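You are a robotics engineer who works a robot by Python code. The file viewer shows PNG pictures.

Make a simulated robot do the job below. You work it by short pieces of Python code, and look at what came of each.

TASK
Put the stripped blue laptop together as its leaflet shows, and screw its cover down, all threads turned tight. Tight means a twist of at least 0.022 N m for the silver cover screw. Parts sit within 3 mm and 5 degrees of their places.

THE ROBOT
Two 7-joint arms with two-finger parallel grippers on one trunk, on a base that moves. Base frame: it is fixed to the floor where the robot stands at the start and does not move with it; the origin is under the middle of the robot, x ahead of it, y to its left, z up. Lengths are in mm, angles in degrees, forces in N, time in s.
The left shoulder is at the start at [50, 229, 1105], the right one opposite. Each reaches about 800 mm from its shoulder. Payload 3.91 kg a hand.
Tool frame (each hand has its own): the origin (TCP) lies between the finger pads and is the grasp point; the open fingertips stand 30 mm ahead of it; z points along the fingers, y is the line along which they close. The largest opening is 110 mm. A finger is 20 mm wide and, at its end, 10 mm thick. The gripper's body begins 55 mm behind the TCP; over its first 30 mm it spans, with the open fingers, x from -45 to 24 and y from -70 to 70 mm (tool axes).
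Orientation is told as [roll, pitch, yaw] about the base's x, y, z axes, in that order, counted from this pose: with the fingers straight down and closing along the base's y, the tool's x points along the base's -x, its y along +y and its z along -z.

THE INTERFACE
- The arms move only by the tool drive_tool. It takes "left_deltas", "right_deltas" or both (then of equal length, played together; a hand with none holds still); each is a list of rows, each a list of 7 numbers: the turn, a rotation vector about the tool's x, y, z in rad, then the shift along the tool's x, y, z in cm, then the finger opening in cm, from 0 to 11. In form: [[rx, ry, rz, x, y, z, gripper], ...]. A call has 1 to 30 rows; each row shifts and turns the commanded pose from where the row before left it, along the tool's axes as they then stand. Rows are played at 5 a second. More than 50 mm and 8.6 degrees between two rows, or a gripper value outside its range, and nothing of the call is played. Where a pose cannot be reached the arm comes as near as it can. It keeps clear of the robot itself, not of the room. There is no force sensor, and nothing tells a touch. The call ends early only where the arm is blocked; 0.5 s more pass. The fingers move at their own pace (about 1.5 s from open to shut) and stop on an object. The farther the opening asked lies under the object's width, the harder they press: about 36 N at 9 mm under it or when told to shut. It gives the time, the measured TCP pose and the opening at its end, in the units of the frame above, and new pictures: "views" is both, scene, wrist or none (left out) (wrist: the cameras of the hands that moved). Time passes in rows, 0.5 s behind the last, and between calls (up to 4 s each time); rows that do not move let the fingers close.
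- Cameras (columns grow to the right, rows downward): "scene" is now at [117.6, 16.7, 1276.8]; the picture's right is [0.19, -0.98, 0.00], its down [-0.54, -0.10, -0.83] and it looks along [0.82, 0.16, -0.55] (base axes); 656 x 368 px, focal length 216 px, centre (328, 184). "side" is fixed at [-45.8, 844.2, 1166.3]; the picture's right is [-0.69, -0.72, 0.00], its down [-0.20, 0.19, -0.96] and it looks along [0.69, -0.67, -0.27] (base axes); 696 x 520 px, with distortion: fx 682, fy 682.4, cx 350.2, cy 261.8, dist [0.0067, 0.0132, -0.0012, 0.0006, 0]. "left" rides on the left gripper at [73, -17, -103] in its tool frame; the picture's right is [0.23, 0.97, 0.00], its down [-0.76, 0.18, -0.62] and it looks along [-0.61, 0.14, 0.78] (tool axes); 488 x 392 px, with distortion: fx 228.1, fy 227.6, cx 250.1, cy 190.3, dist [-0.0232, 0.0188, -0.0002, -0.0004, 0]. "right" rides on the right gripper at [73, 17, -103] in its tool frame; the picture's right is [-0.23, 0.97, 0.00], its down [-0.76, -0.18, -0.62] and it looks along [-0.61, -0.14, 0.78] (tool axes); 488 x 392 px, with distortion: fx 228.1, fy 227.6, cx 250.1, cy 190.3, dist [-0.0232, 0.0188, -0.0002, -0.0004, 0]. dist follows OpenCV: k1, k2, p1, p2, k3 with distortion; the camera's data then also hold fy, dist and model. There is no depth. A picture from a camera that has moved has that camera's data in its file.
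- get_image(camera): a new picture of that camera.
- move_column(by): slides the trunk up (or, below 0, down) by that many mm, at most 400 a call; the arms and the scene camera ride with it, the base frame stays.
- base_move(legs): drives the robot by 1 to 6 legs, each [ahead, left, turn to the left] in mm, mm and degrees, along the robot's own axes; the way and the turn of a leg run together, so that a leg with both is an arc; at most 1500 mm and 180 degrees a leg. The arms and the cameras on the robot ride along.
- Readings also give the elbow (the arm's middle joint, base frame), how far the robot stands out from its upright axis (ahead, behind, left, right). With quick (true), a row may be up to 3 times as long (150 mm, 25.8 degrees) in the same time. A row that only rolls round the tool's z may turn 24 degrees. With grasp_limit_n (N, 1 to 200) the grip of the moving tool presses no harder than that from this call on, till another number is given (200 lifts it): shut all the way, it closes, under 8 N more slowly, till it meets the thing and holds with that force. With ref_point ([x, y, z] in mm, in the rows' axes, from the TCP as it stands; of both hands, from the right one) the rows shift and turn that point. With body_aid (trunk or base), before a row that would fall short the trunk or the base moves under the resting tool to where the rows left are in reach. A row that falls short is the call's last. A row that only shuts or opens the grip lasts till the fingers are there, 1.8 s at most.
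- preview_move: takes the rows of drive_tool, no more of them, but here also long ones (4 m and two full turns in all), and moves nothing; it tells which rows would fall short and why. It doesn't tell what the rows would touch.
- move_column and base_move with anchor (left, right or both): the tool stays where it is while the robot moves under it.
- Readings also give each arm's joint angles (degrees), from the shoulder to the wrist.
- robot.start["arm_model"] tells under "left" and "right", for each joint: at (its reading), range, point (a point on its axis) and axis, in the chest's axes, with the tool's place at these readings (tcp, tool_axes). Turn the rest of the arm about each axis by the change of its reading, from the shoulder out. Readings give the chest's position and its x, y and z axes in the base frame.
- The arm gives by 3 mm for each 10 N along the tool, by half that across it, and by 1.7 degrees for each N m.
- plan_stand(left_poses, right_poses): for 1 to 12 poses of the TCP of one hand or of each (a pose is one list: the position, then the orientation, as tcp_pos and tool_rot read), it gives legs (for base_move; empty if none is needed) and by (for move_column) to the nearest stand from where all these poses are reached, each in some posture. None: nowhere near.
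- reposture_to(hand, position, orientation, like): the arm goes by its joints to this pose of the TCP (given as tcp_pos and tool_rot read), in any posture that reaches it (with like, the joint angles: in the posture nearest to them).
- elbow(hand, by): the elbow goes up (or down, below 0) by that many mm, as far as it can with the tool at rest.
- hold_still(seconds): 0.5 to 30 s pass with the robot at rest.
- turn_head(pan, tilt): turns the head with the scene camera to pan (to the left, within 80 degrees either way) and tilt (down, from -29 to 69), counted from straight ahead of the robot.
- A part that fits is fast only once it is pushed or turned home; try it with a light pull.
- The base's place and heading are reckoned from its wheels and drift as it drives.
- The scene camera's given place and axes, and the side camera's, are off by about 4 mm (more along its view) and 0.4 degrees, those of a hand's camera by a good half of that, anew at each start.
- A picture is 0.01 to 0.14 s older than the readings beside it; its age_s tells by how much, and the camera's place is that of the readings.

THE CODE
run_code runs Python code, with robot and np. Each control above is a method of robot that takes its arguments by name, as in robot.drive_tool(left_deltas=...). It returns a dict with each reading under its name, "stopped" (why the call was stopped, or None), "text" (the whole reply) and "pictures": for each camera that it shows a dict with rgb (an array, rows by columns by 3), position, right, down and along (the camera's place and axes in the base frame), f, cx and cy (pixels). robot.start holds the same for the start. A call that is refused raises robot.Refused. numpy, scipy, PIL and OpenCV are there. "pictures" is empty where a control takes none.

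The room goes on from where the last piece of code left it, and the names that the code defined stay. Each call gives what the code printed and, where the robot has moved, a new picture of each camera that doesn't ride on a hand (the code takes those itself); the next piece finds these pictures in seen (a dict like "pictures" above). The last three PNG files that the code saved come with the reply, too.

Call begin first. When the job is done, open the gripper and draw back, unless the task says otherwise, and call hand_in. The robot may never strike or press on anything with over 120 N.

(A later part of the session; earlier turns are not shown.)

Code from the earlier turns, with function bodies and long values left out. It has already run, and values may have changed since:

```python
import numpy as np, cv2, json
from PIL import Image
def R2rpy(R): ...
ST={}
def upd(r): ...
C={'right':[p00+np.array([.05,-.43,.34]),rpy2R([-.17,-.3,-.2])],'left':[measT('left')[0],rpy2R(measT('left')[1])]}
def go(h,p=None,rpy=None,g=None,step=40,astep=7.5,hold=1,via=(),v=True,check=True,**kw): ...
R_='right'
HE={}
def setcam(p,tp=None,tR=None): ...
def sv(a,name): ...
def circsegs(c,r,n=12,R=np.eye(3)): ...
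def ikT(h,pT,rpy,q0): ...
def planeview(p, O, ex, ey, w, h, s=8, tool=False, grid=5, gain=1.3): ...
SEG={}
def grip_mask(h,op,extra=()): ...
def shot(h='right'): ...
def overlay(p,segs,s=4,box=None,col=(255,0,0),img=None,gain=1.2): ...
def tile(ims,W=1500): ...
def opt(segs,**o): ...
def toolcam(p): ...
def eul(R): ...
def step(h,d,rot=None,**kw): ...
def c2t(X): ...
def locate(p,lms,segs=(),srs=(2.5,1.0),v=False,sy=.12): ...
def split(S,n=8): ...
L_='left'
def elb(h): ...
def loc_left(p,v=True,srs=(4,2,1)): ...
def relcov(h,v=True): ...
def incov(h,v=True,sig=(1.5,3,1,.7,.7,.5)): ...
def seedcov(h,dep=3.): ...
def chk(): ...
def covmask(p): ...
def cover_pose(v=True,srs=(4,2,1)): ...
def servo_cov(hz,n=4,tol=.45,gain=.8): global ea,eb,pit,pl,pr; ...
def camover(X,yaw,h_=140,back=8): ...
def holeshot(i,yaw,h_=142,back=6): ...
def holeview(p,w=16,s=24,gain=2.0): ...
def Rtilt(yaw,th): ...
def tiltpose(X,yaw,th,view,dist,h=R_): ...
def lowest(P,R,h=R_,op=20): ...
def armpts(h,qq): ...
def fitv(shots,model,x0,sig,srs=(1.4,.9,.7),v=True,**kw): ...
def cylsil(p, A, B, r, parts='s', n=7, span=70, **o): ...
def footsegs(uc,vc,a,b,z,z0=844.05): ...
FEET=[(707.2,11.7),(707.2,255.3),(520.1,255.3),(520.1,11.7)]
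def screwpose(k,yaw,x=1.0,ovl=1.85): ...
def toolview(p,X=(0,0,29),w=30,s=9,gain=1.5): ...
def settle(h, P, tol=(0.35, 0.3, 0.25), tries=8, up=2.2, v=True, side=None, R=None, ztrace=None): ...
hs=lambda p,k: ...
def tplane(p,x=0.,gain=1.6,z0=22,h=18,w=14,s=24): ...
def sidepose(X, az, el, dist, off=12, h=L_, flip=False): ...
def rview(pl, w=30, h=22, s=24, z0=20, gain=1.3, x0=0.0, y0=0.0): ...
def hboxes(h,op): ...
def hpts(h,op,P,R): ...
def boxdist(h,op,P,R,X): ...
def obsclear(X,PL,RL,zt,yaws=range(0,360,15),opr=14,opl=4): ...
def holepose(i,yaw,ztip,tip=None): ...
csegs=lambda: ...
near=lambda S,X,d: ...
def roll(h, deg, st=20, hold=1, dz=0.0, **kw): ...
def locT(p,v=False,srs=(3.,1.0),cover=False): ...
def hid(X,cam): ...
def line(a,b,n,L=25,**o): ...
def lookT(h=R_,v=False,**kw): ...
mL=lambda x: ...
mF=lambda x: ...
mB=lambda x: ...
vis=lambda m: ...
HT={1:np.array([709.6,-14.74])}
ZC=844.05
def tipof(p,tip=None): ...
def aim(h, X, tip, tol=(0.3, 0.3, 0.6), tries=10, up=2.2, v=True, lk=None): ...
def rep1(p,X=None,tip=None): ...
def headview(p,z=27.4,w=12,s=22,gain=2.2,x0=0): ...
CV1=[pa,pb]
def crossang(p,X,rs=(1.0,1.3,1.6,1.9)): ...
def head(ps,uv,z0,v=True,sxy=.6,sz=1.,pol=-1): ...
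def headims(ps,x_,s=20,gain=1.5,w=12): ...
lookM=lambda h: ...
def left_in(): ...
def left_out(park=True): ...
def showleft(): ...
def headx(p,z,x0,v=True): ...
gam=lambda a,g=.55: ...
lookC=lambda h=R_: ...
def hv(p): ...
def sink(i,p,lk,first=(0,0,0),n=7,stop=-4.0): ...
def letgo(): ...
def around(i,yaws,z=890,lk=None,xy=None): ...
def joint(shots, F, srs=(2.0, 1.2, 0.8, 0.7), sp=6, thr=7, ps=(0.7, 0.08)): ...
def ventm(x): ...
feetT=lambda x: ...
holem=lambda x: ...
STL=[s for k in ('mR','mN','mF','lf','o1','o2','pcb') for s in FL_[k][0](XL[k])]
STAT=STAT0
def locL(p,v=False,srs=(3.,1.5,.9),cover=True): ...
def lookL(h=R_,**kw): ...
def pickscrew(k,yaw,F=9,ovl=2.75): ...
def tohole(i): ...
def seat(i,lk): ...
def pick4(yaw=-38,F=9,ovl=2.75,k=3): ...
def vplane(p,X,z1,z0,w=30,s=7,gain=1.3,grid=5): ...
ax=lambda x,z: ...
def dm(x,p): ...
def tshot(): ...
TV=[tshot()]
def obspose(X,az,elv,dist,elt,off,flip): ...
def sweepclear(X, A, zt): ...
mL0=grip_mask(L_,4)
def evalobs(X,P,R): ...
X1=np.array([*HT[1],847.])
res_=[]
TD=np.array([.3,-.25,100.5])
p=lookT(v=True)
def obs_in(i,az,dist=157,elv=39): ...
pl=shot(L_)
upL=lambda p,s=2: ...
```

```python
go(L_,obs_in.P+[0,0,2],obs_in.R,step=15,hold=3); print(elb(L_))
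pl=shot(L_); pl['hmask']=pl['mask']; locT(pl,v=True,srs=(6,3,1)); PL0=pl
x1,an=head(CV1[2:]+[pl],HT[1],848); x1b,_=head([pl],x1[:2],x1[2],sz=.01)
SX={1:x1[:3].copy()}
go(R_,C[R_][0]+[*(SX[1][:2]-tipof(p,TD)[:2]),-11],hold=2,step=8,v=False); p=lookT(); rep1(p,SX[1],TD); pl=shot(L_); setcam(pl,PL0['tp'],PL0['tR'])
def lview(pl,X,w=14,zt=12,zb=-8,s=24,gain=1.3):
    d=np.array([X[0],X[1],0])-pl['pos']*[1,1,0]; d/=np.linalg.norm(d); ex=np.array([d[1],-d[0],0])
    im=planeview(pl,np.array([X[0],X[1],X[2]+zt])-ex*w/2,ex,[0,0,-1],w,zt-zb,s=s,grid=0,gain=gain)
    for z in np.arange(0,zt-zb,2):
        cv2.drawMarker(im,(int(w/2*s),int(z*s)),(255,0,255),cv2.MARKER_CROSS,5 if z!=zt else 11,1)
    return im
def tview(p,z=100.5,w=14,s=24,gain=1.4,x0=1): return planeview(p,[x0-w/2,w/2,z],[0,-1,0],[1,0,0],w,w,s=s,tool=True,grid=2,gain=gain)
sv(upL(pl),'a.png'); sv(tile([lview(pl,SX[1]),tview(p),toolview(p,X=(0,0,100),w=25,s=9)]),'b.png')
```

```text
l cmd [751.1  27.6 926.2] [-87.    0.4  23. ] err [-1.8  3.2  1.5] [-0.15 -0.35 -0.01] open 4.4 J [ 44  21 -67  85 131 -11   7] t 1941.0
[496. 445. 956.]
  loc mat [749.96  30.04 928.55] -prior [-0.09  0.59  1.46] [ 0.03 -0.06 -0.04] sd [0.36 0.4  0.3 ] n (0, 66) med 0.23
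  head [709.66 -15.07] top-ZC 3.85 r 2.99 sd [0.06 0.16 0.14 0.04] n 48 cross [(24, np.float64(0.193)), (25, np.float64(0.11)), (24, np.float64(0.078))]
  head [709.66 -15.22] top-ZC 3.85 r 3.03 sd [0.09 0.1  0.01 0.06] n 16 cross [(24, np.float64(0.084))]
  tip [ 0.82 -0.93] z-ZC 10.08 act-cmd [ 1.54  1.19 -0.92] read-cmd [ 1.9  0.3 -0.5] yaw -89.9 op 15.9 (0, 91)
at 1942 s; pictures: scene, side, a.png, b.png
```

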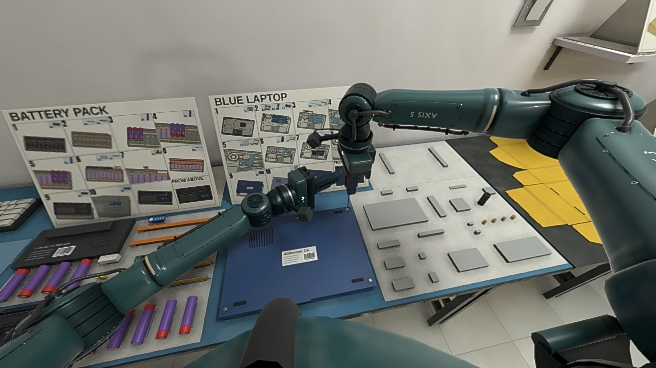

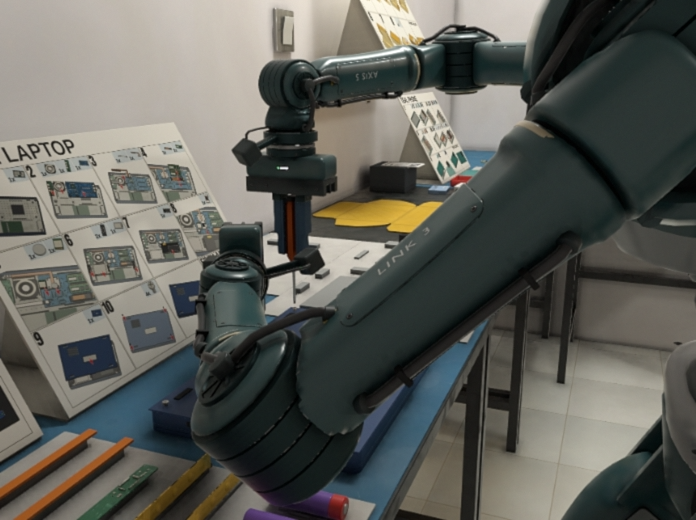

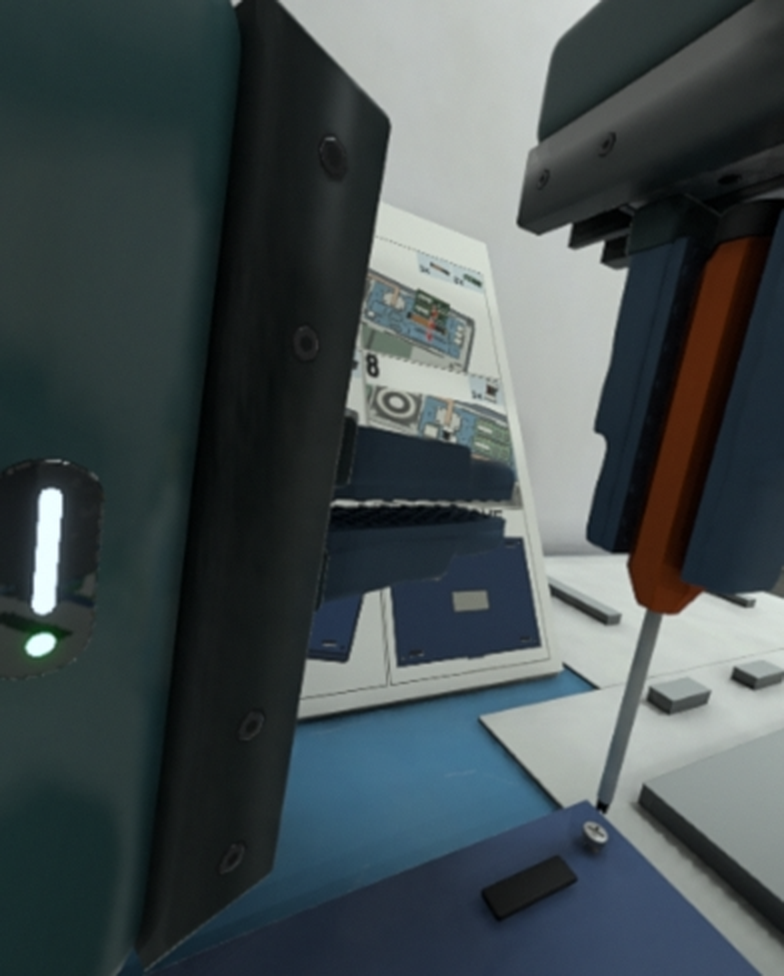

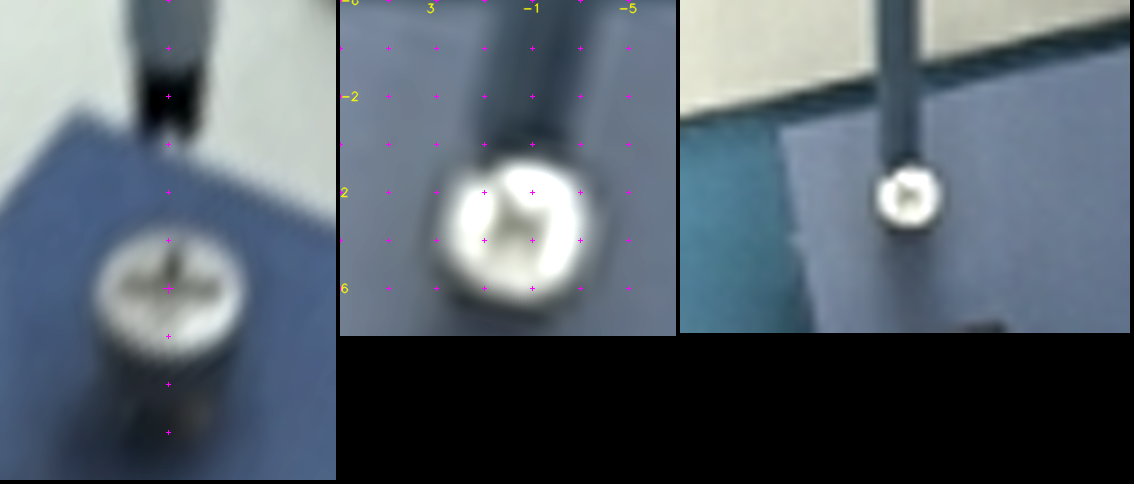

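```python
def both(lk=None,v=False):
    p=(lk or lookT)(R_); pl=shot(L_); setcam(pl,PL0['tp'],PL0['tR']); pl['mask']=np.full_like(pl['mask'],255); p['L']=pl; return p
step(R_,[0,0,2],hold=2); CAL=[]
for d_ in (0,-45,-45,-30,165,45,45,45):
    if d_: roll(R_,d_,hold=2)
    p=both(); CAL.append(p); p['L']['R_']=p; print(round(R2rpy(p['tR'])[2]),p['tp'].round(2),R2rpy(p['tR'])[:2].round(2),p['sd'].round(2),p['n'],np.round(ST['right_joint angles'])[6])
def bitm(x,pl):
    p=pl['R_']; A=p['tp']+p['tR']@[x[0],x[1],x[2]-18]; B=p['tp']+p['tR']@[x[0],x[1],x[2]-3.9]
    return split(cylsil(pl,A,B-(B-A)*.08,x[3],pol=1),3)+cylsil(pl,A,B,x[3],'b',n=3,span=30,pol=-1)
xt=fitv([p['L'] for p in CAL],bitm,[.3,-.25,100.5,1.8],[1,1,2,.3],srs=(2,1.2,.8),v='tip',sp=2)
for p in CAL:
    y_=fitv([p['L']],bitm,xt,[1,1,1,.01],srs=(1.2,.8),v=False,sp=2); print(round(R2rpy(p['tR'])[2]),(p['tR']@(y_[:3]-xt[:3])).round(2),fitv.n)
sv(tile([overlay(p['L'],bitm(xt,p['L']),s=6) for p in CAL]),'a.png')
```

```text
-90 [710.83 -16.12 956.76] [-0.1  -0.13] [0.23 0.2  0.17] (0, 100) -29.0
-45 [710.25 -16.58 956.86] [ 0.06 -0.17] [0.23 0.12 0.19] (0, 130) -74.0
0 [709.38 -16.22 956.61] [-0.26  0.08] [0.23 0.11 0.24] (0, 109) -119.0
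30 [709.36 -16.48 956.42] [-0.15 -0.02] [0.46 0.21 0.57] (0, 67) -149.0
-135 [709.96 -15.76 957.22] [-0.07 -0.03] [0.25 0.16 0.33] (0, 88) 16.0
-179 [710.12 -16.03 957.79] [ 0.36 -0.02] [0.17 0.14 0.23] (0, 117) 61.0
135 [709.8  -17.34 957.26] [0.09 0.18] [0.17 0.2  0.16] (0, 143) 106.0
90 [710.07 -16.58 956.15] [0.11 0.16] [0.34 0.2  0.55] (0, 104) 151.0
tip [  0.05  -0.37 101.01   1.86] sd [0.06 0.07 0.09 0.05] n 118 med 0.29
-90 [-0.16 -0.18  0.2 ] 15
-45 [-0.22 -0.15  0.07] 15
0 [-0.16 -0.08  0.02] 15
30 [-0.4  -0.29  0.1 ] 15
-135 [-0.56 -0.19 -0.14] 15
-179 [-0.19 -0.14  0.05] 15
135 [-0.32 -0.2   0.02] 15
90 [-0.43 -0.65  0.46] 15
at 1952 s; pictures: scene, side, a.png
```

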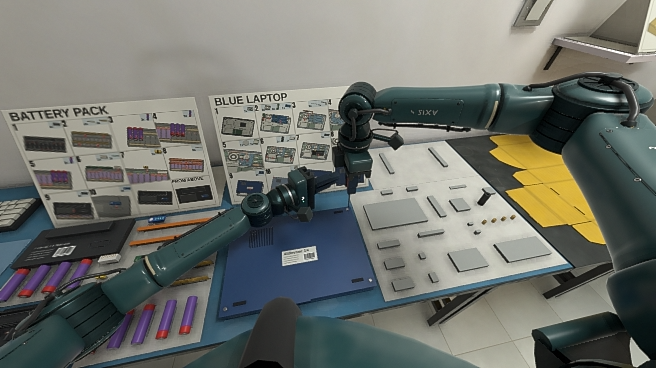

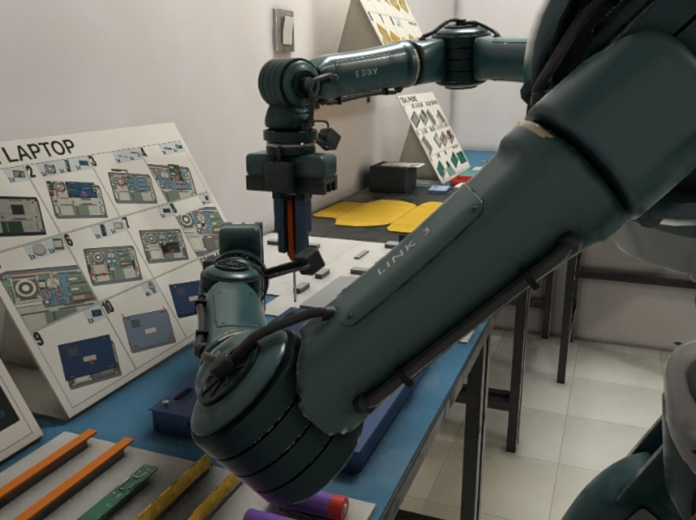

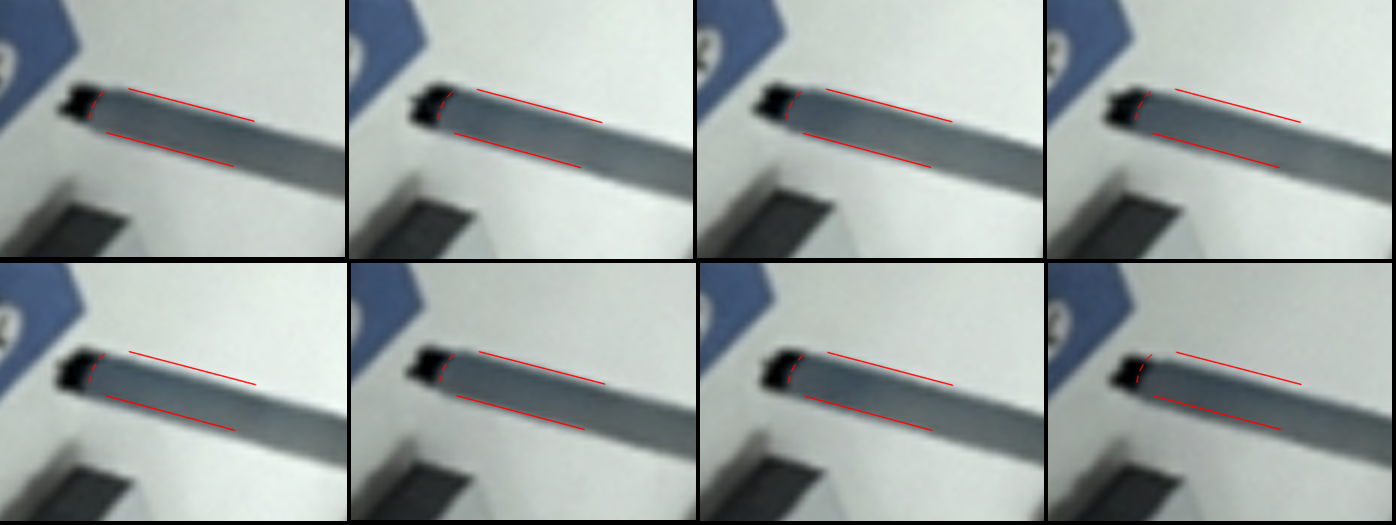

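```python
TD=np.array([.05,-.37,101.0]); BL=67.3
def laxes(X):
    d=np.array([X[0],X[1],0])-PL0['pos']*[1,1,0]; d/=np.linalg.norm(d); return np.array([-d[1],d[0],0]),d
LB={1:np.array([-.31,-.18,0.])}     # left camera's frame minus the right camera's
def shaft(p,i,lo=5,hi=22,pol=0):
    # sideways place of the tip as the left camera sees it
    pl=p['L']; t=tipof(p,TD)+LB[i]; a=p['tR'][:,2]; s,d=laxes(t)
    x_=fitv([pl],lambda x,q_:split(cylsil(q_,t+s*x[0]-a*hi,t+s*x[0]-a*lo,x[1],pol=pol),4),[0,1.84],[1,.1],srs=(1.4,.8),v=False,sp=2,thr=5)
    return x_[0],fitv.n
def berr(p,i,X):
    t=tipof(p,TD)+LB[i]; ds,n=shaft(p,i); s,d=laxes(t); p['tip']=t+(s*ds if n>=6 else 0); p['ds']=ds,n; return X-p['tip']
def baim(i,X,lk,tol=(.2,.25,.6),tries=12,v=True):
    p=both(lk); e=berr(p,i,X); s,d=laxes(X); M=np.array([s,d,[0,0,1]])
    if e[2]<-4.5: go(R_,C[R_][0]+e+[0,0,3],v=False,hold=2,step=8); p=both(lk); e=berr(p,i,X)
    free=[]
    for k in range(tries):
        if (np.abs(M@e)<tol).all(): break
        if k: free.append(C[R_][0]+e)
        tg=C[R_][0]+e if len(free)<2 else np.mean(free[-4:],0)
        go(R_,tg,via=[(tg+[0,0,2.2],None,6)] if e[2]>-2.5 else [],v=False,hold=2,step=6); p=both(lk); e=berr(p,i,X)
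        if v: print('  aim e(side,depth,z)',(M@e).round(2),'ds %.2f n %d'%p['ds'])
    baim.ok=(np.abs(M@e)<tol).all(); baim.e=M@e; return p
YAW=[R2rpy(C[R_][1])[2]-360]      # unwrapped commanded yaw
def toyaw(y,**kw): roll(R_,YAW[0]-y,**kw); YAW[0]=y
XH=np.array([709.66,-15.15,ZC+3.9]); print(YAW)
toyaw(24.5-BL,hold=1)
p=baim(1,XH+[0,0,1.2],lookT); print(baim.ok)
sv(tile([lview(p['L'],XH),tview(p,101)]),'b.png')
```

```text
[np.float64(-269.9999999999998)]
  aim e(side,depth,z) [ 0.91 -0.04  0.33] ds 0.19 n 16
  aim e(side,depth,z) [-0.34  0.44 -0.46] ds 0.17 n 16
  aim e(side,depth,z) [-0.31  0.24 -0.62] ds 0.18 n 16
  aim e(side,depth,z) [-0.41  0.27 -0.12] ds 0.23 n 16
  aim e(side,depth,z) [-0.42  0.24  0.34] ds 0.22 n 16
  aim e(side,depth,z) [-0.44  0.27  0.23] ds 0.25 n 16
  aim e(side,depth,z) [-0.14 -0.58 -0.03] ds 0.26 n 16
  aim e(side,depth,z) [ 0.71  0.03 -0.74] ds 0.20 n 16
  aim e(side,depth,z) [ 0.74  0.16 -0.08] ds 0.21 n 16
  aim e(side,depth,z) [-0.51 -0.13 -0.3 ] ds 0.19 n 16
  aim e(side,depth,z) [-0.5  -0.24  0.01] ds 0.19 n 16
  aim e(side,depth,z) [-0.52 -0.23  0.38] ds 0.19 n 16
False
at 1966 s; pictures: scene, side, b.png
```

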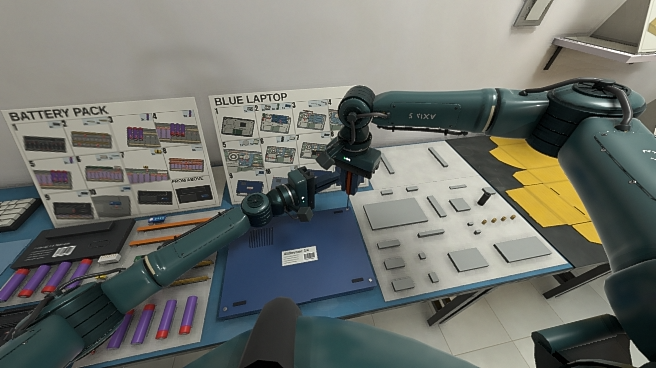

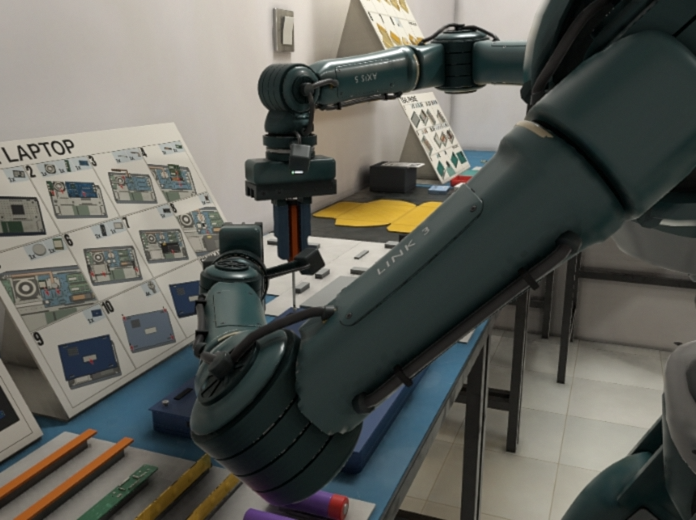

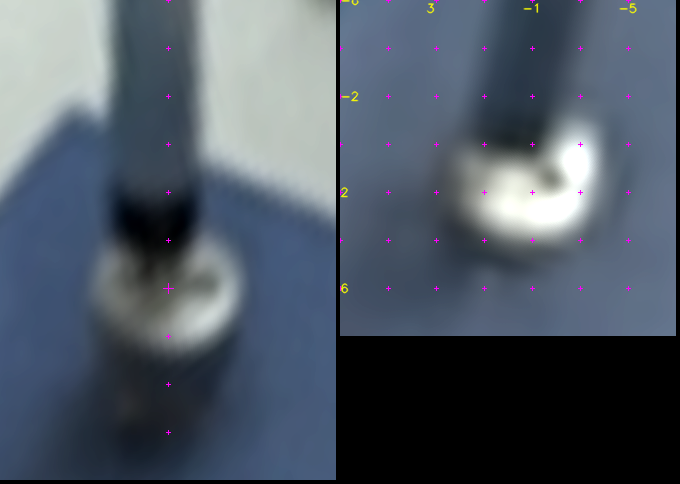

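```python
def brep(p,i,X):
    e=berr(p,i,X); s,d=laxes(X); print('  tip side %.2f depth %.2f z-ZC %.2f'%(-e@s,-e@d,p['tip'][2]-ZC),'push %.2f'%(p['tp']-p['cp'])[2],'yaw %.0f'%YAW[0],'ds %.2f n %d'%p['ds'],'J7',round(ST['right_joint angles'][6]),'op',p['open'])
S=[p]; brep(p,1,XH)
for k in range(3):
    step(R_,[0,0,-1.2],hold=2); p=both(); S.append(p); brep(p,1,XH)
sv(tile([lview(p['L'],XH,s=22) for p in S]),'b.png')
```

```text
tip side 0.52 depth 0.23 z-ZC 4.72 push -1.47 yaw -43 ds 0.19 n 16 J7 -76 op 15.9
  tip side 0.32 depth 0.23 z-ZC 3.45 push -1.54 yaw -43 ds 0.24 n 16 J7 -76 op 15.9
  tip side 0.21 depth 0.04 z-ZC 2.31 push -1.48 yaw -43 ds 0.37 n 16 J7 -76 op 15.9
  tip side 0.17 depth 0.08 z-ZC 1.99 push -0.60 yaw -43 ds 0.26 n 16 J7 -76 op 15.9
at 1968 s; pictures: scene, side, b.png
```

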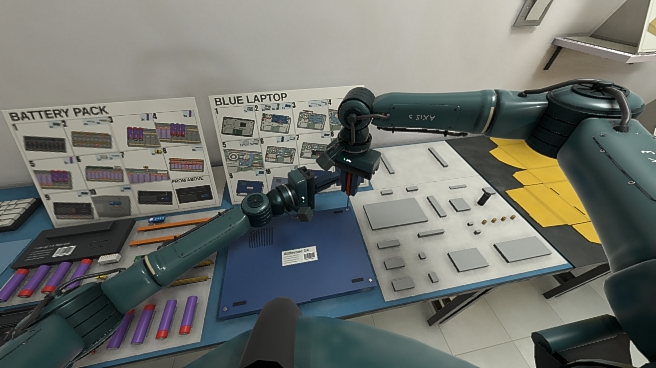

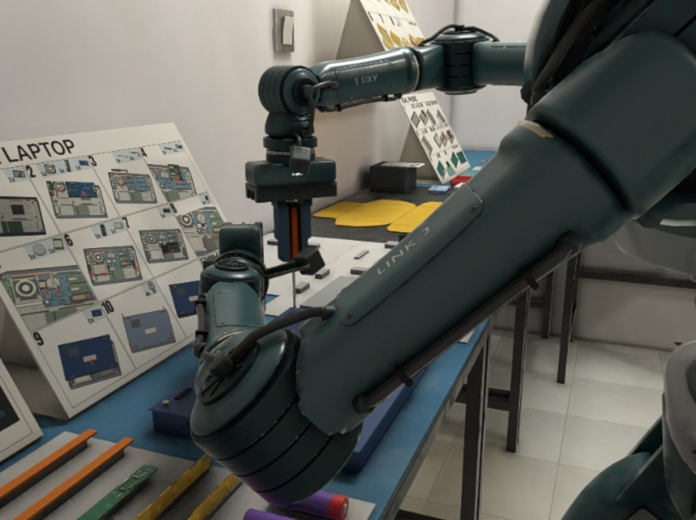

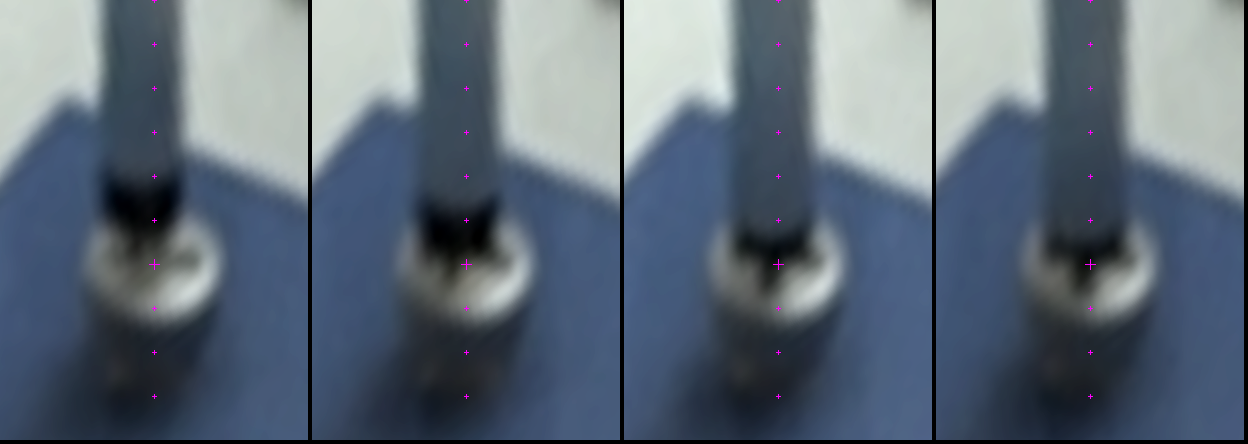

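```python
def lvert(p,i):
    # height of the shaft's end as the left camera sees it, the tip taken to lie on the screw's axis
    pl=p['L']; t=np.array([XH[0],XH[1],p['tip'][2]]); a=np.array([0,0,-1.]); s,d=laxes(t); t=t+s*((p['tip']-t)@s)
    x_=fitv([pl],lambda x,q_:cylsil(q_,t-a*18+[0,0,x[0]],t-a*3.9+[0,0,x[0]],1.86,'b',n=5,span=40,pol=-1),[0.],[1.],srs=(1.,.7),v=False,thr=4)
    return t[2]+x_[0]-ZC
def turn(i,lk,deg,n,dz=0.,stop=None):
    S=[]
    for k in range(n):
        toyaw(YAW[0]-deg,st=15,hold=1,dz=dz); p=both(lk); S.append(p); p['yawc']=YAW[0]; brep(p,i,XH); p['lz']=lvert(p,i); print('      left z %.2f'%p['lz'])
        if stop and stop(p): break
    return S
step(R_,[0,0,-.8],hold=0)
S=turn(1,lookT,45,5,dz=.06,stop=lambda p:np.linalg.norm((p['tip']-XH)[:2])>1.3)
sv(tile([lview(p['L'],XH,s=21,zt=8) for p in S]),'b.png')
```

```text
tip side 0.36 depth -0.08 z-ZC 2.12 push 0.39 yaw -88 ds 0.41 n 16 J7 -31 op 15.9
      left z 2.51
  tip side 0.26 depth -0.29 z-ZC 2.53 push 0.86 yaw -133 ds 0.12 n 16 J7 14 op 15.9
      left z 2.46
  tip side 0.40 depth -0.53 z-ZC 2.65 push 1.04 yaw -178 ds 0.37 n 16 J7 60 op 15.9
      left z 2.22
  tip side 0.12 depth -0.50 z-ZC 2.36 push 0.81 yaw -223 ds -0.05 n 16 J7 104 op 15.9
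      left z 2.36
  tip side 0.31 depth -0.47 z-ZC 1.86 push 0.37 yaw -268 ds -0.07 n 16 J7 149 op 15.9
      left z 2.25
at 1974 s; pictures: scene, side, b.png
```

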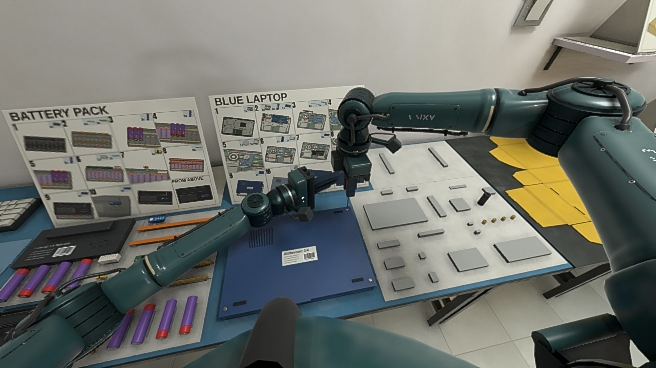

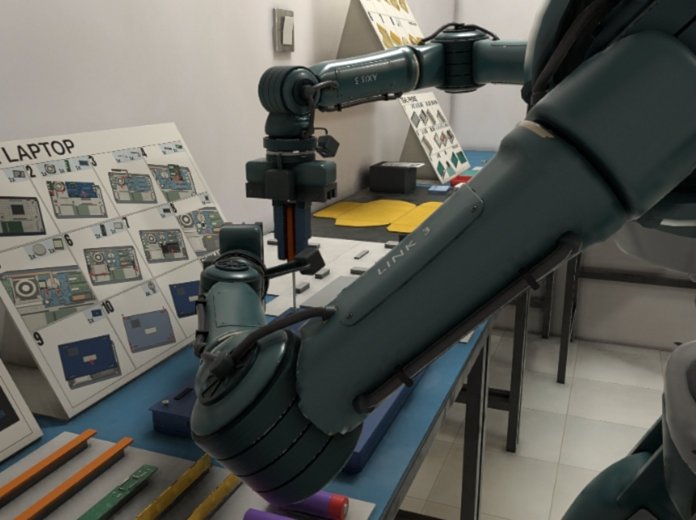

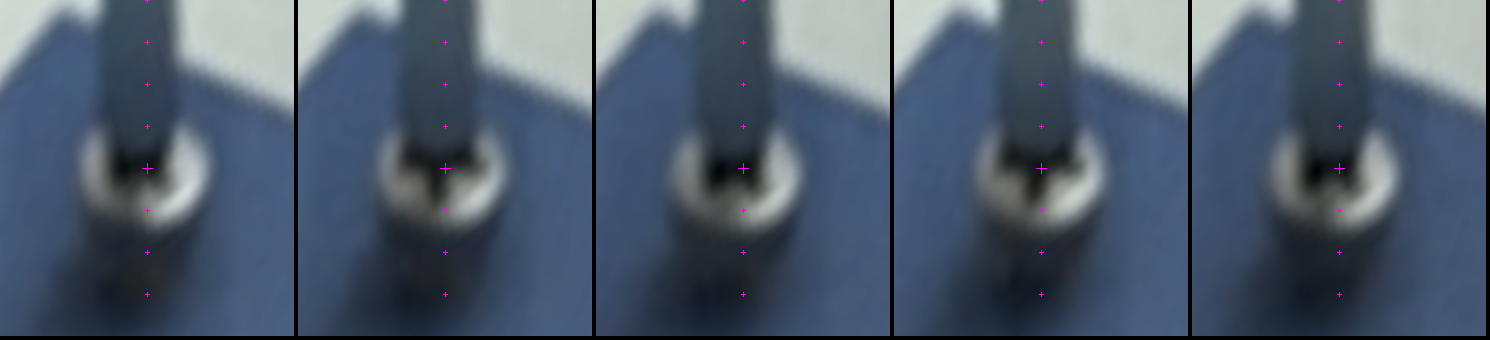

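```python
def lfoot(pl,i,x0=None):
    c=c2t([*FEET[{1:0,2:1,3:2,0:3}[i]],0])[:2] if x0 is None else x0
    return fitv([pl],lambda x,q_:[s for s in feetT([x[0],x[1],3.52,13.05,845.]) if (q_['pos']-(s[0]+s[1])/2)@s[2]<0],c,[1.,1.],srs=(1.6,.9,.7),v=False,sp=2.5,thr=5)
def lhead(pl,i,v=True):
    f_=lfoot(pl,i,REF['f']); dl=f_-REF['f']; s,d=laxes(XH); c=np.r_[REF['xy']+dl,0]
    x_=fitv([pl],lambda x,q_:opt(circsegs(c+s*x[0]+[0,0,x[1]],x[2],20),pol=-1),[0,REF['z'],3.0],[.5,1,.1],srs=(1.2,.8,.6),v=False,thr=8)
    X=c+s*x_[0]+[0,0,x_[1]]; a,st_=crossang(pl,X-[0,0,.25]); REF['z']=x_[1]
    if v: print('  HEAD top-ZC %.2f side %.2f r %.2f n %d | cross %.1f (%.2f) | foot shift'%(x_[1]-ZC,x_[0],x_[2],fitv.n,a,st_),dl.round(2))
    return X,a,st_
pl0=CAL[0]['L']; REF=dict(f=lfoot(pl0,1),xy=XH[:2].copy(),z=XH[2]); print(REF)
for p in CAL[:3]: lhead(p['L'],1)
step(R_,[0,0,10],step=2.5,hold=1); toyaw(-90,hold=1); p=both(); X,a,st_=lhead(p['L'],1); print('blade was at',(-267.8+BL)%90)
sv(tile([lview(pl0,XH,s=24,zt=8),lview(p['L'],XH,s=24,zt=8)]+headims([p['L']],X,s=30)),'b.png')
```

```text
{'f': array([706.69,  10.44]), 'xy': array([709.66, -15.15]), 'z': np.float64(847.9499999999999)}
  HEAD top-ZC 3.83 side -0.10 r 3.01 n 20 | cross 26.2 (0.06) | foot shift [-0.   -0.02]
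  HEAD top-ZC 3.86 side -0.07 r 3.04 n 20 | cross 24.3 (0.06) | foot shift [ 0.05 -0.02]
  HEAD top-ZC 3.84 side -0.09 r 3.00 n 20 | cross 26.5 (0.06) | foot shift [-0.07 -0.04]
  HEAD top-ZC 3.54 side -0.09 r 3.01 n 20 | cross 74.3 (0.05) | foot shift [0.26 0.01]
blade was at 69.5
at 1978 s; pictures: scene, side, b.png
```

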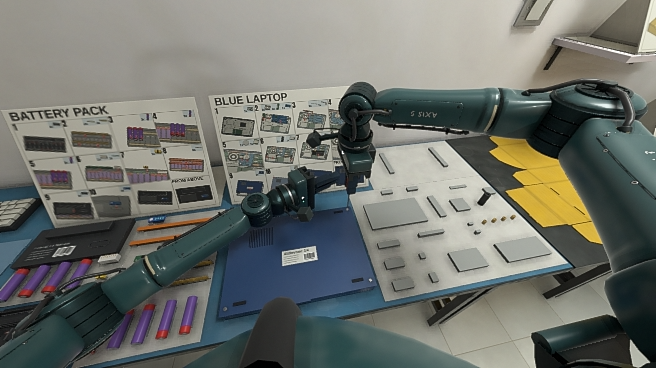

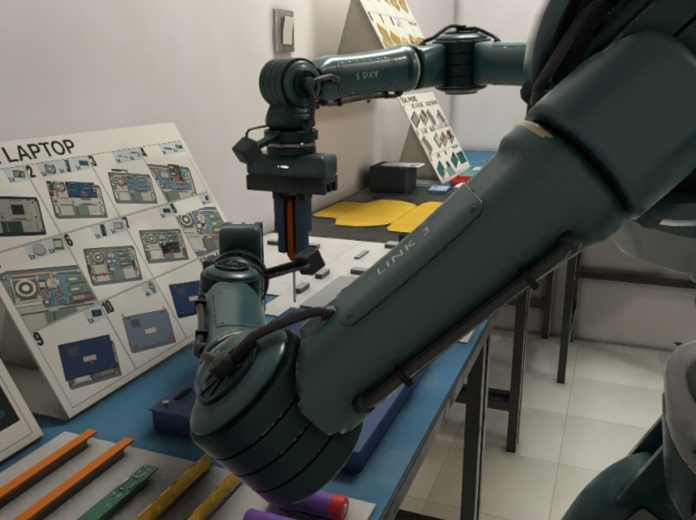

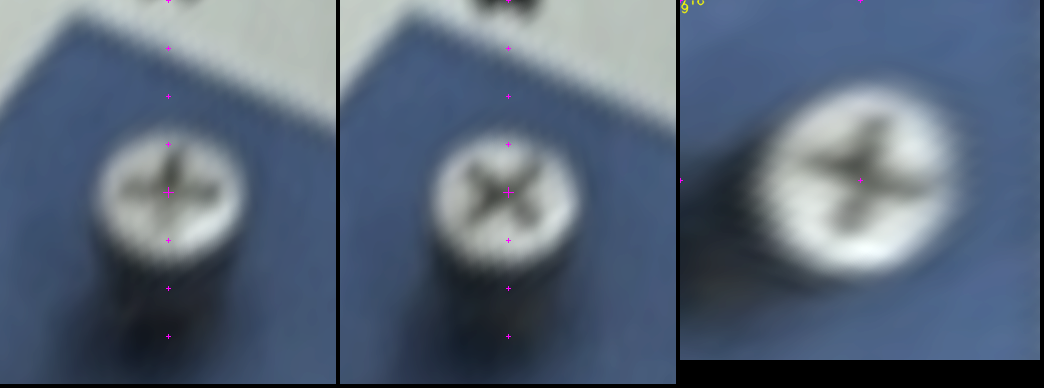

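```python
def twist(p):
    # turn of the handle between the pads, from its two front edges
    t=toolcam(p); t['mask']=np.full_like(p['mask'],255); t.pop('m1',None)
    def m(x,q_):
        S=[]
        for a in np.radians(np.array([22.5,-22.5])+x[0]):
            c=np.array([9*np.cos(a)+.05,9*np.sin(a)-.3,0]); S+=line(c+[0,0,-20],c+[0,0,25],[-np.sin(a),np.cos(a),0],L=15,pol=0)
        return S
    x_=fitv([t],m,[0.],[20.],srs=(1.6,.9),v=False,sp=7,thr=2.5); return x_[0],fitv.n
def engage(i,lk,X,ang,j7lo=-158,v=False):
    # the most anticlockwise yaw that fits the cross and the wrist's range
    ymax=YAW[0]+(ST['right_joint angles'][6]-j7lo); y=ymax-((ymax-(ang-BL))%90); toyaw(y,hold=1); XH[:]=X
    for att in range(4):
        p=baim(i,X+[0,0,1.3],lk,tol=(.45,.42,.7),tries=8,v=v); b=(p['tp']-p['cp'])[2]; z0=p['tip'][2]
        if not baim.ok: print('  aim',baim.e.round(2)); 
        if np.abs(baim.e[:2]).max()>.7: step(R_,[0,0,2.5],hold=0); continue
        step(R_,[0,0,-(z0-X[2]+1.9+1.1)],step=1.5,hold=2); p=both(lk); berr(p,i,X); dep=X[2]-p['tip'][2]
        print('  engaged at yaw %.0f: aim'%y,baim.e.round(2),'depth %.2f push %.2f'%(dep,(p['tp']-p['cp'])[2]-b))
        if dep>1.15: engage.b=b; return p
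        step(R_,[0,0,4.5],step=2.5,hold=1)
    raise RuntimeError('no engagement')
def liftoff(i,lk,back=None):
    step(R_,[0,0,10],step=2.5,hold=1); bl=(YAW[0]+BL)%90
    if back is not None: toyaw(back,hold=1)
    p=both(lk); X,a,st_=lhead(p['L'],i); print('  lag of the cross behind the blade %.1f'%((a-bl+45)%90-45)); return p,X,a
def turn(i,lk,deg,n,dz=0.,stop=None):
    S=[]
    for k in range(n):
        toyaw(YAW[0]-deg,st=15,hold=1,dz=dz); p=both(lk); S.append(p); p['yawc']=YAW[0]; e=berr(p,i,XH); s,d=laxes(XH); p['lz']=lvert(p,i); p['tw']=twist(p)
        print('  yaw %.0f side %.2f depth %.2f z %.2f left z %.2f push %.1f twist %.1f (%d) op %.1f yawerr %.2f'%(YAW[0],-e@s,-e@d,p['tip'][2]-ZC,p['lz'],(p['tp']-p['cp'])[2]-engage.b,*p['tw'],p['open'],eul(p['R']@p['cR'].T)[2]))
        if np.linalg.norm(e[:2])>1.4 or (stop and stop(p)): break
    return S
def room(): return 162-ST['right_joint angles'][6]
TOT={1:225.}
ims=[]
for k in range(2):
    p=engage(1,lookT,X,a); step(R_,[0,0,-.6],hold=0); y0=YAW[0]; n=int(round(room()/45)); S=turn(1,lookT,room()/n,n,dz=.06); TOT[1]+=y0-YAW[0]; ims+=[lview(p['L'],XH,s=14,zt=8) for p in S]
    p,X,a=liftoff(1,lookT,-90); print(TOT)
sv(tile(ims+[lview(p['L'],XH,s=14,zt=8)]),'b.png')
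```

```text
engaged at yaw 7: aim [-0.37 -0.26 -0.41] depth -0.33 push 3.33
  engaged at yaw 7: aim [-0.21 -0.4   0.28] depth -0.37 push 3.37
  engaged at yaw 7: aim [-0.33 -0.41  0.28] depth -0.38 push 3.38
  engaged at yaw 7: aim [0.24 0.2  0.04] depth 1.46 push 1.54
  yaw -41 side 0.07 depth -0.13 z 1.60 left z 2.02 push 1.7 twist 0.5 (12) op 15.9 yawerr 0.18
  yaw -89 side 0.12 depth -0.36 z 2.07 left z 2.10 push 2.2 twist 0.5 (12) op 15.9 yawerr 0.05
  yaw -137 side 0.26 depth -0.62 z 2.33 left z 1.82 push 2.6 twist 0.5 (12) op 15.9 yawerr -0.08
  yaw -185 side 0.29 depth -0.66 z 2.01 left z 1.80 push 2.3 twist 0.5 (12) op 15.9 yawerr 0.18
  yaw -233 side 0.27 depth -0.58 z 1.90 left z 2.14 push 2.3 twist 0.6 (12) op 15.9 yawerr 0.05
  yaw -281 side 0.08 depth -0.29 z 0.55 left z 1.80 push 1.0 twist 0.6 (12) op 15.9 yawerr 0.12
  HEAD top-ZC 3.18 side -0.08 r 3.04 n 20 | cross 55.1 (0.06) | foot shift [0.3  0.04]
  lag of the cross behind the blade -1.4
{1: np.float64(512.8)}
  engaged at yaw -12: aim [-0.24  0.39  0.31] depth 1.84 push 1.16
  yaw -57 side -0.05 depth -0.01 z 1.17 left z 1.73 push 1.6 twist 0.6 (12) op 15.9 yawerr -0.13
  yaw -102 side 0.01 depth -0.12 z 1.36 left z 1.83 push 1.9 twist 0.5 (12) op 15.9 yawerr 0.03
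  yaw -147 side 0.13 depth -0.51 z 1.74 left z 2.10 push 2.3 twist 0.4 (12) op 15.9 yawerr -0.00
  yaw -191 side 0.05 depth -0.51 z 1.68 left z 1.58 push 2.3 twist 0.4 (12) op 15.9 yawerr 0.37
  yaw -236 side -0.11 depth -0.54 z 1.48 left z 2.08 push 2.2 twist 0.6 (12) op 15.9 yawerr 0.13
  yaw -281 side -0.13 depth -0.31 z 0.51 left z 1.47 push 1.3 twist 0.5 (12) op 15.9 yawerr -0.00
  HEAD top-ZC 2.91 side -0.15 r 3.04 n 20 | cross 57.6 (0.05) | foot shift [ 0.45 -0.44]
  lag of the cross behind the blade 1.1
{1: np.float64(781.4)}
at 2020 s; pictures: scene, side, b.png
```

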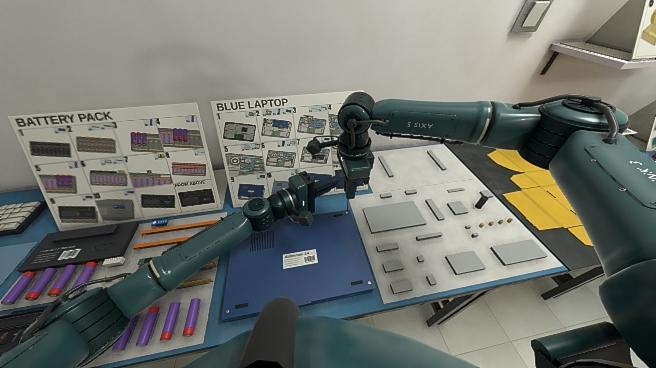

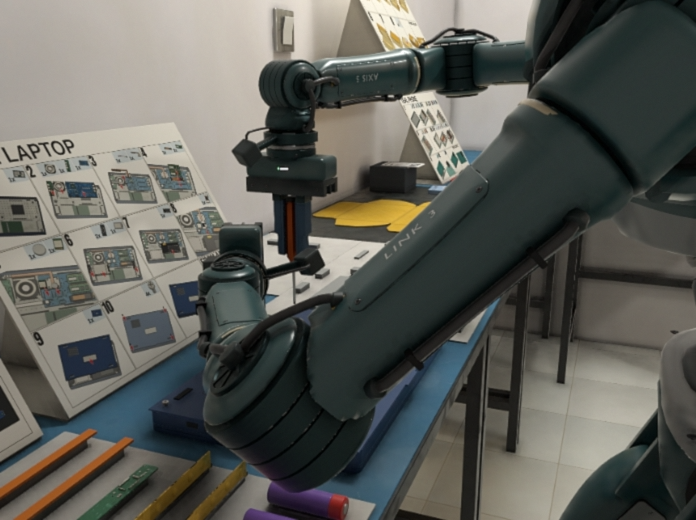

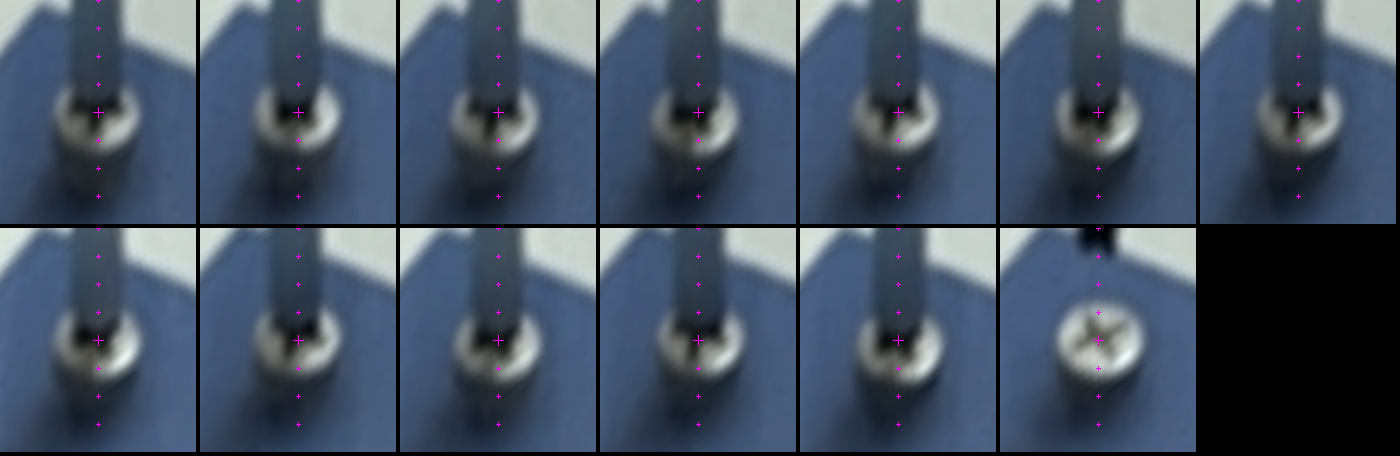

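```python
print(ST['chest position'],elb(L_),elb(R_))
def relocL(pl,lk=None,v=True):
    global PL0
    q_=dict(pl); q_['mask']=grip_mask(L_,4); q_['hmask']=q_['mask']; q_.pop('m1',None); q_.pop('R_',None)
    q_['prior'],q_['Rprior']=PL0['tp'],PL0['tR']; cam=PL0['pos']
    segs=[s for s in SEG['foam']+STAT+STL if np.linalg.norm((s[0]+s[1])[:2]/2-cam[:2])<330 and not hid((s[0]+s[1])/2,cam)]
    locate(q_,[],segs,srs=(2.5,1.2,.9),sy=.12)
    if v: print('  left cam moved',(q_['pos']-PL0['pos']).round(2),q_['n'],q_['sd'].round(2))
    return q_
q0=relocL(CAL[0]['L']); q1=relocL(p['L'])
for q_ in (q0,q1):
    q_['mask']=np.full_like(q_['mask'],255); q_.pop('m1',None); lhead(q_,1)
```

```text
[160.8, 211.3, 1180.0] [491. 439. 964.] [ 551. -265. 1169.]
  left cam moved [-0.05 -0.03  0.  ] (0, 64) [0.36 0.4  0.3 ]
  left cam moved [-0.05 -0.11 -0.61] (0, 64) [0.35 0.4  0.3 ]
  HEAD top-ZC 3.84 side -0.10 r 3.01 n 20 | cross 26.3 (0.06) | foot shift [ 0.03 -0.04]
  HEAD top-ZC 2.76 side -0.07 r 3.03 n 20 | cross 57.5 (0.05) | foot shift [ 0.12 -0.05]
at 2020 s; pictures: none, as the robot has not moved
```

```python
def both(lk=None,v=False):
    global PL0
    p=(lk or lookT)(R_); pl=relocL(shot(L_),v=v); pl['mask']=np.full_like(pl['mask'],255); pl.pop('m1',None); p['L']=pl; PL0=pl; return p
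PL0=q1; LB[1]=LB[1]+laxes(XH)[1]*.2; p=both(); X,a,_=lhead(p['L'],1)
tw0=.5; stopT=lambda p:abs(p['tw'][0]-tw0)>.7 and p['tw'][1]>=8
p=engage(1,lookT,X,a); step(R_,[0,0,-.6],hold=0); y0=YAW[0]; n=int(round(room()/30)); S=turn(1,lookT,room()/n,n,dz=.04,stop=stopT); TOT[1]+=y0-YAW[0]; ims=[lview(p['L'],XH,s=15,zt=8) for p in S]
if not stopT(S[-1]): p,X,a=liftoff(1,lookT,-90); ims+=[lview(p['L'],XH,s=15,zt=8)]
print(TOT); sv(tile(ims),'b.png')
```

```text
HEAD top-ZC 2.74 side -0.07 r 3.03 n 20 | cross 57.3 (0.05) | foot shift [ 0.1  -0.09]
  engaged at yaw -10: aim [0.   0.39 0.15] depth 1.59 push 1.41
  yaw -40 side 0.08 depth -0.06 z 0.91 left z 1.29 push 1.8 twist 0.5 (12) op 15.9 yawerr 0.14
  yaw -70 side 0.11 depth 0.05 z 0.92 left z 1.33 push 1.9 twist 0.5 (12) op 15.9 yawerr 0.30
  yaw -100 side 0.08 depth 0.12 z 0.97 left z 1.19 push 2.0 twist 0.5 (12) op 15.9 yawerr 0.25
  yaw -130 side 0.00 depth -0.22 z 1.34 left z 1.27 push 2.4 twist 0.3 (12) op 15.9 yawerr 0.51
  yaw -160 side 0.02 depth -0.49 z 1.87 left z 1.38 push 2.9 twist 0.4 (12) op 15.9 yawerr 0.17
  yaw -190 side 0.01 depth -0.43 z 1.33 left z 0.99 push 2.4 twist 0.5 (12) op 15.9 yawerr 0.22
  yaw -220 side 0.00 depth -0.35 z 1.27 left z 1.19 push 2.4 twist 0.7 (12) op 15.9 yawerr 0.28
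  yaw -250 side -0.14 depth -0.33 z 0.93 left z 1.01 push 2.1 twist 0.6 (12) op 15.9 yawerr 0.33
  yaw -280 side -0.15 depth -0.19 z -0.13 left z 0.91 push 1.1 twist 0.6 (12) op 15.9 yawerr 0.09
  HEAD top-ZC 2.33 side 0.06 r 3.01 n 20 | cross 52.6 (0.06) | foot shift [-0.1  -0.36]
  lag of the cross behind the blade -4.2
{1: np.float64(1051.9)}
at 2039 s; pictures: scene, side, b.png
```

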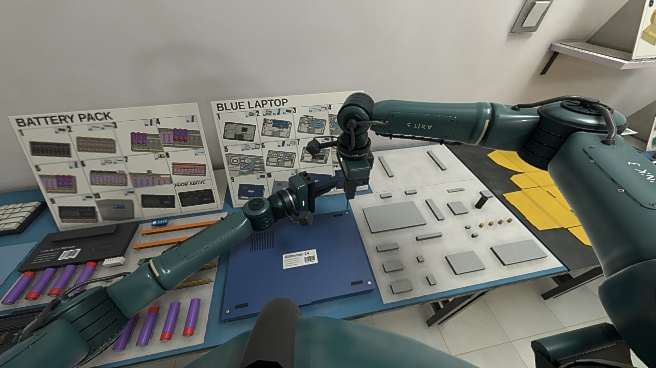

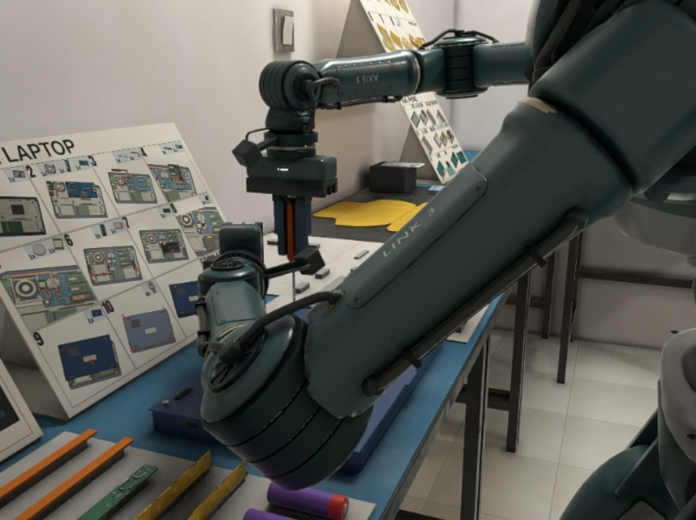

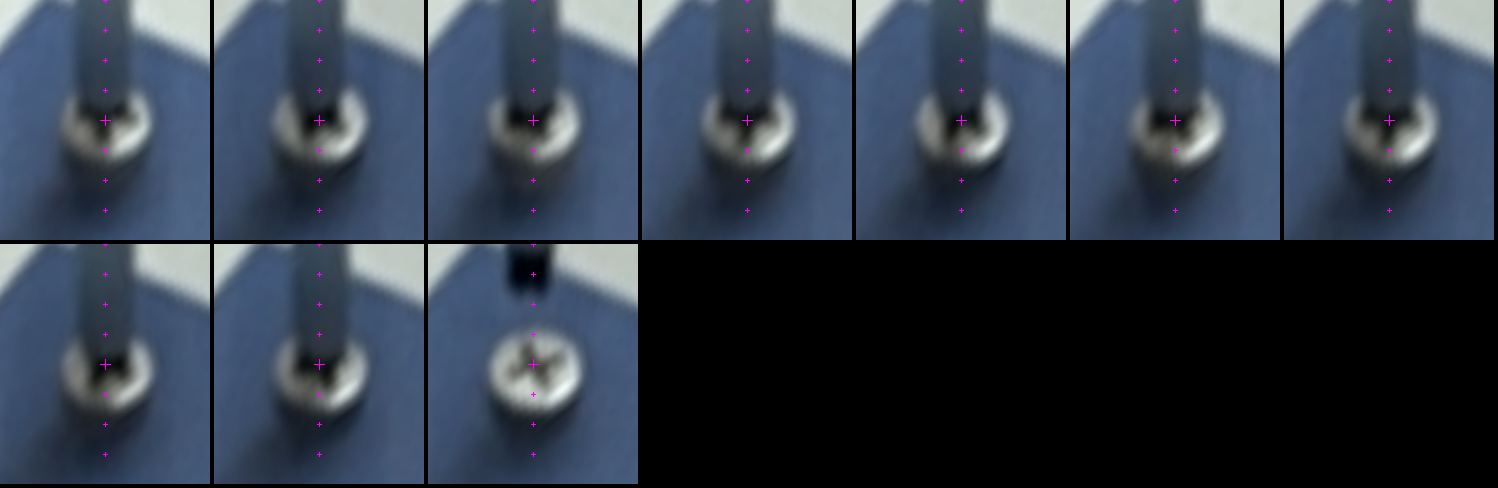

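```python
p=engage(1,lookT,X,a); step(R_,[0,0,-.6],hold=0); y0=YAW[0]; n=int(room()/15); S=turn(1,lookT,15,n,dz=.015,stop=stopT); TOT[1]+=y0-YAW[0]; ims=[lview(p['L'],XH,s=15,zt=8) for p in S]
print(TOT); sv(tile(ims),'b.png')
```

```text
engaged at yaw -15: aim [ 0.15 -0.22  0.44] depth 1.75 push 1.25
  yaw -30 side -0.09 depth -0.17 z 0.41 left z 0.74 push 1.7 twist 0.4 (12) op 15.9 yawerr 0.31
  yaw -45 side -0.09 depth -0.10 z 0.52 left z 0.71 push 1.8 twist 0.5 (12) op 15.9 yawerr 0.21
  yaw -60 side -0.09 depth -0.16 z 0.57 left z 0.73 push 1.9 twist 0.5 (12) op 15.9 yawerr 0.21
  yaw -75 side -0.09 depth -0.09 z 0.58 left z 0.68 push 1.9 twist 0.4 (12) op 15.9 yawerr 0.21
  yaw -90 side -0.05 depth -0.29 z 0.71 left z 0.67 push 2.1 twist 0.5 (12) op 15.9 yawerr -0.09
  yaw -105 side 0.01 depth -0.10 z 0.53 left z 0.72 push 1.9 twist 0.5 (12) op 15.9 yawerr 0.41
  yaw -120 side 0.02 depth -0.34 z 1.02 left z 0.65 push 2.4 twist 0.4 (12) op 15.9 yawerr 0.31
  yaw -135 side 0.00 depth -0.68 z 1.21 left z 0.72 push 2.6 twist 0.5 (12) op 15.9 yawerr 0.31
  yaw -150 side 0.01 depth -0.65 z 1.41 left z 0.80 push 2.8 twist 0.4 (12) op 15.9 yawerr 0.31
  yaw -165 side 0.05 depth -0.64 z 1.41 left z 1.82 push 2.8 twist 0.4 (12) op 15.9 yawerr 0.31
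  yaw -180 side 0.05 depth -0.65 z 1.16 left z 0.67 push 2.6 twist 0.4 (12) op 15.9 yawerr 0.31
  yaw -195 side -0.01 depth -0.55 z 1.06 left z 0.71 push 2.5 twist 0.4 (12) op 15.9 yawerr 0.11
  yaw -210 side -0.05 depth -0.54 z 0.94 left z 0.63 push 2.4 twist 0.5 (12) op 15.9 yawerr 0.21
  yaw -225 side -0.09 depth -0.61 z 0.88 left z 0.70 push 2.4 twist 0.7 (12) op 15.9 yawerr 0.21
  yaw -240 side -0.12 depth -0.61 z 0.72 left z 0.59 push 2.2 twist 0.6 (12) op 15.9 yawerr 0.31
  yaw -255 side -0.04 depth -0.38 z 0.62 left z 0.63 push 2.1 twist 0.2 (12) op 15.9 yawerr 0.61
  yaw -270 side -0.09 depth 0.85 z 0.30 left z 0.54 push 1.8 twist -9.0 (12) op 16.6 yawerr 0.91
{1: np.float64(1306.9)}
at 2056 s; pictures: scene, side, b.png
```

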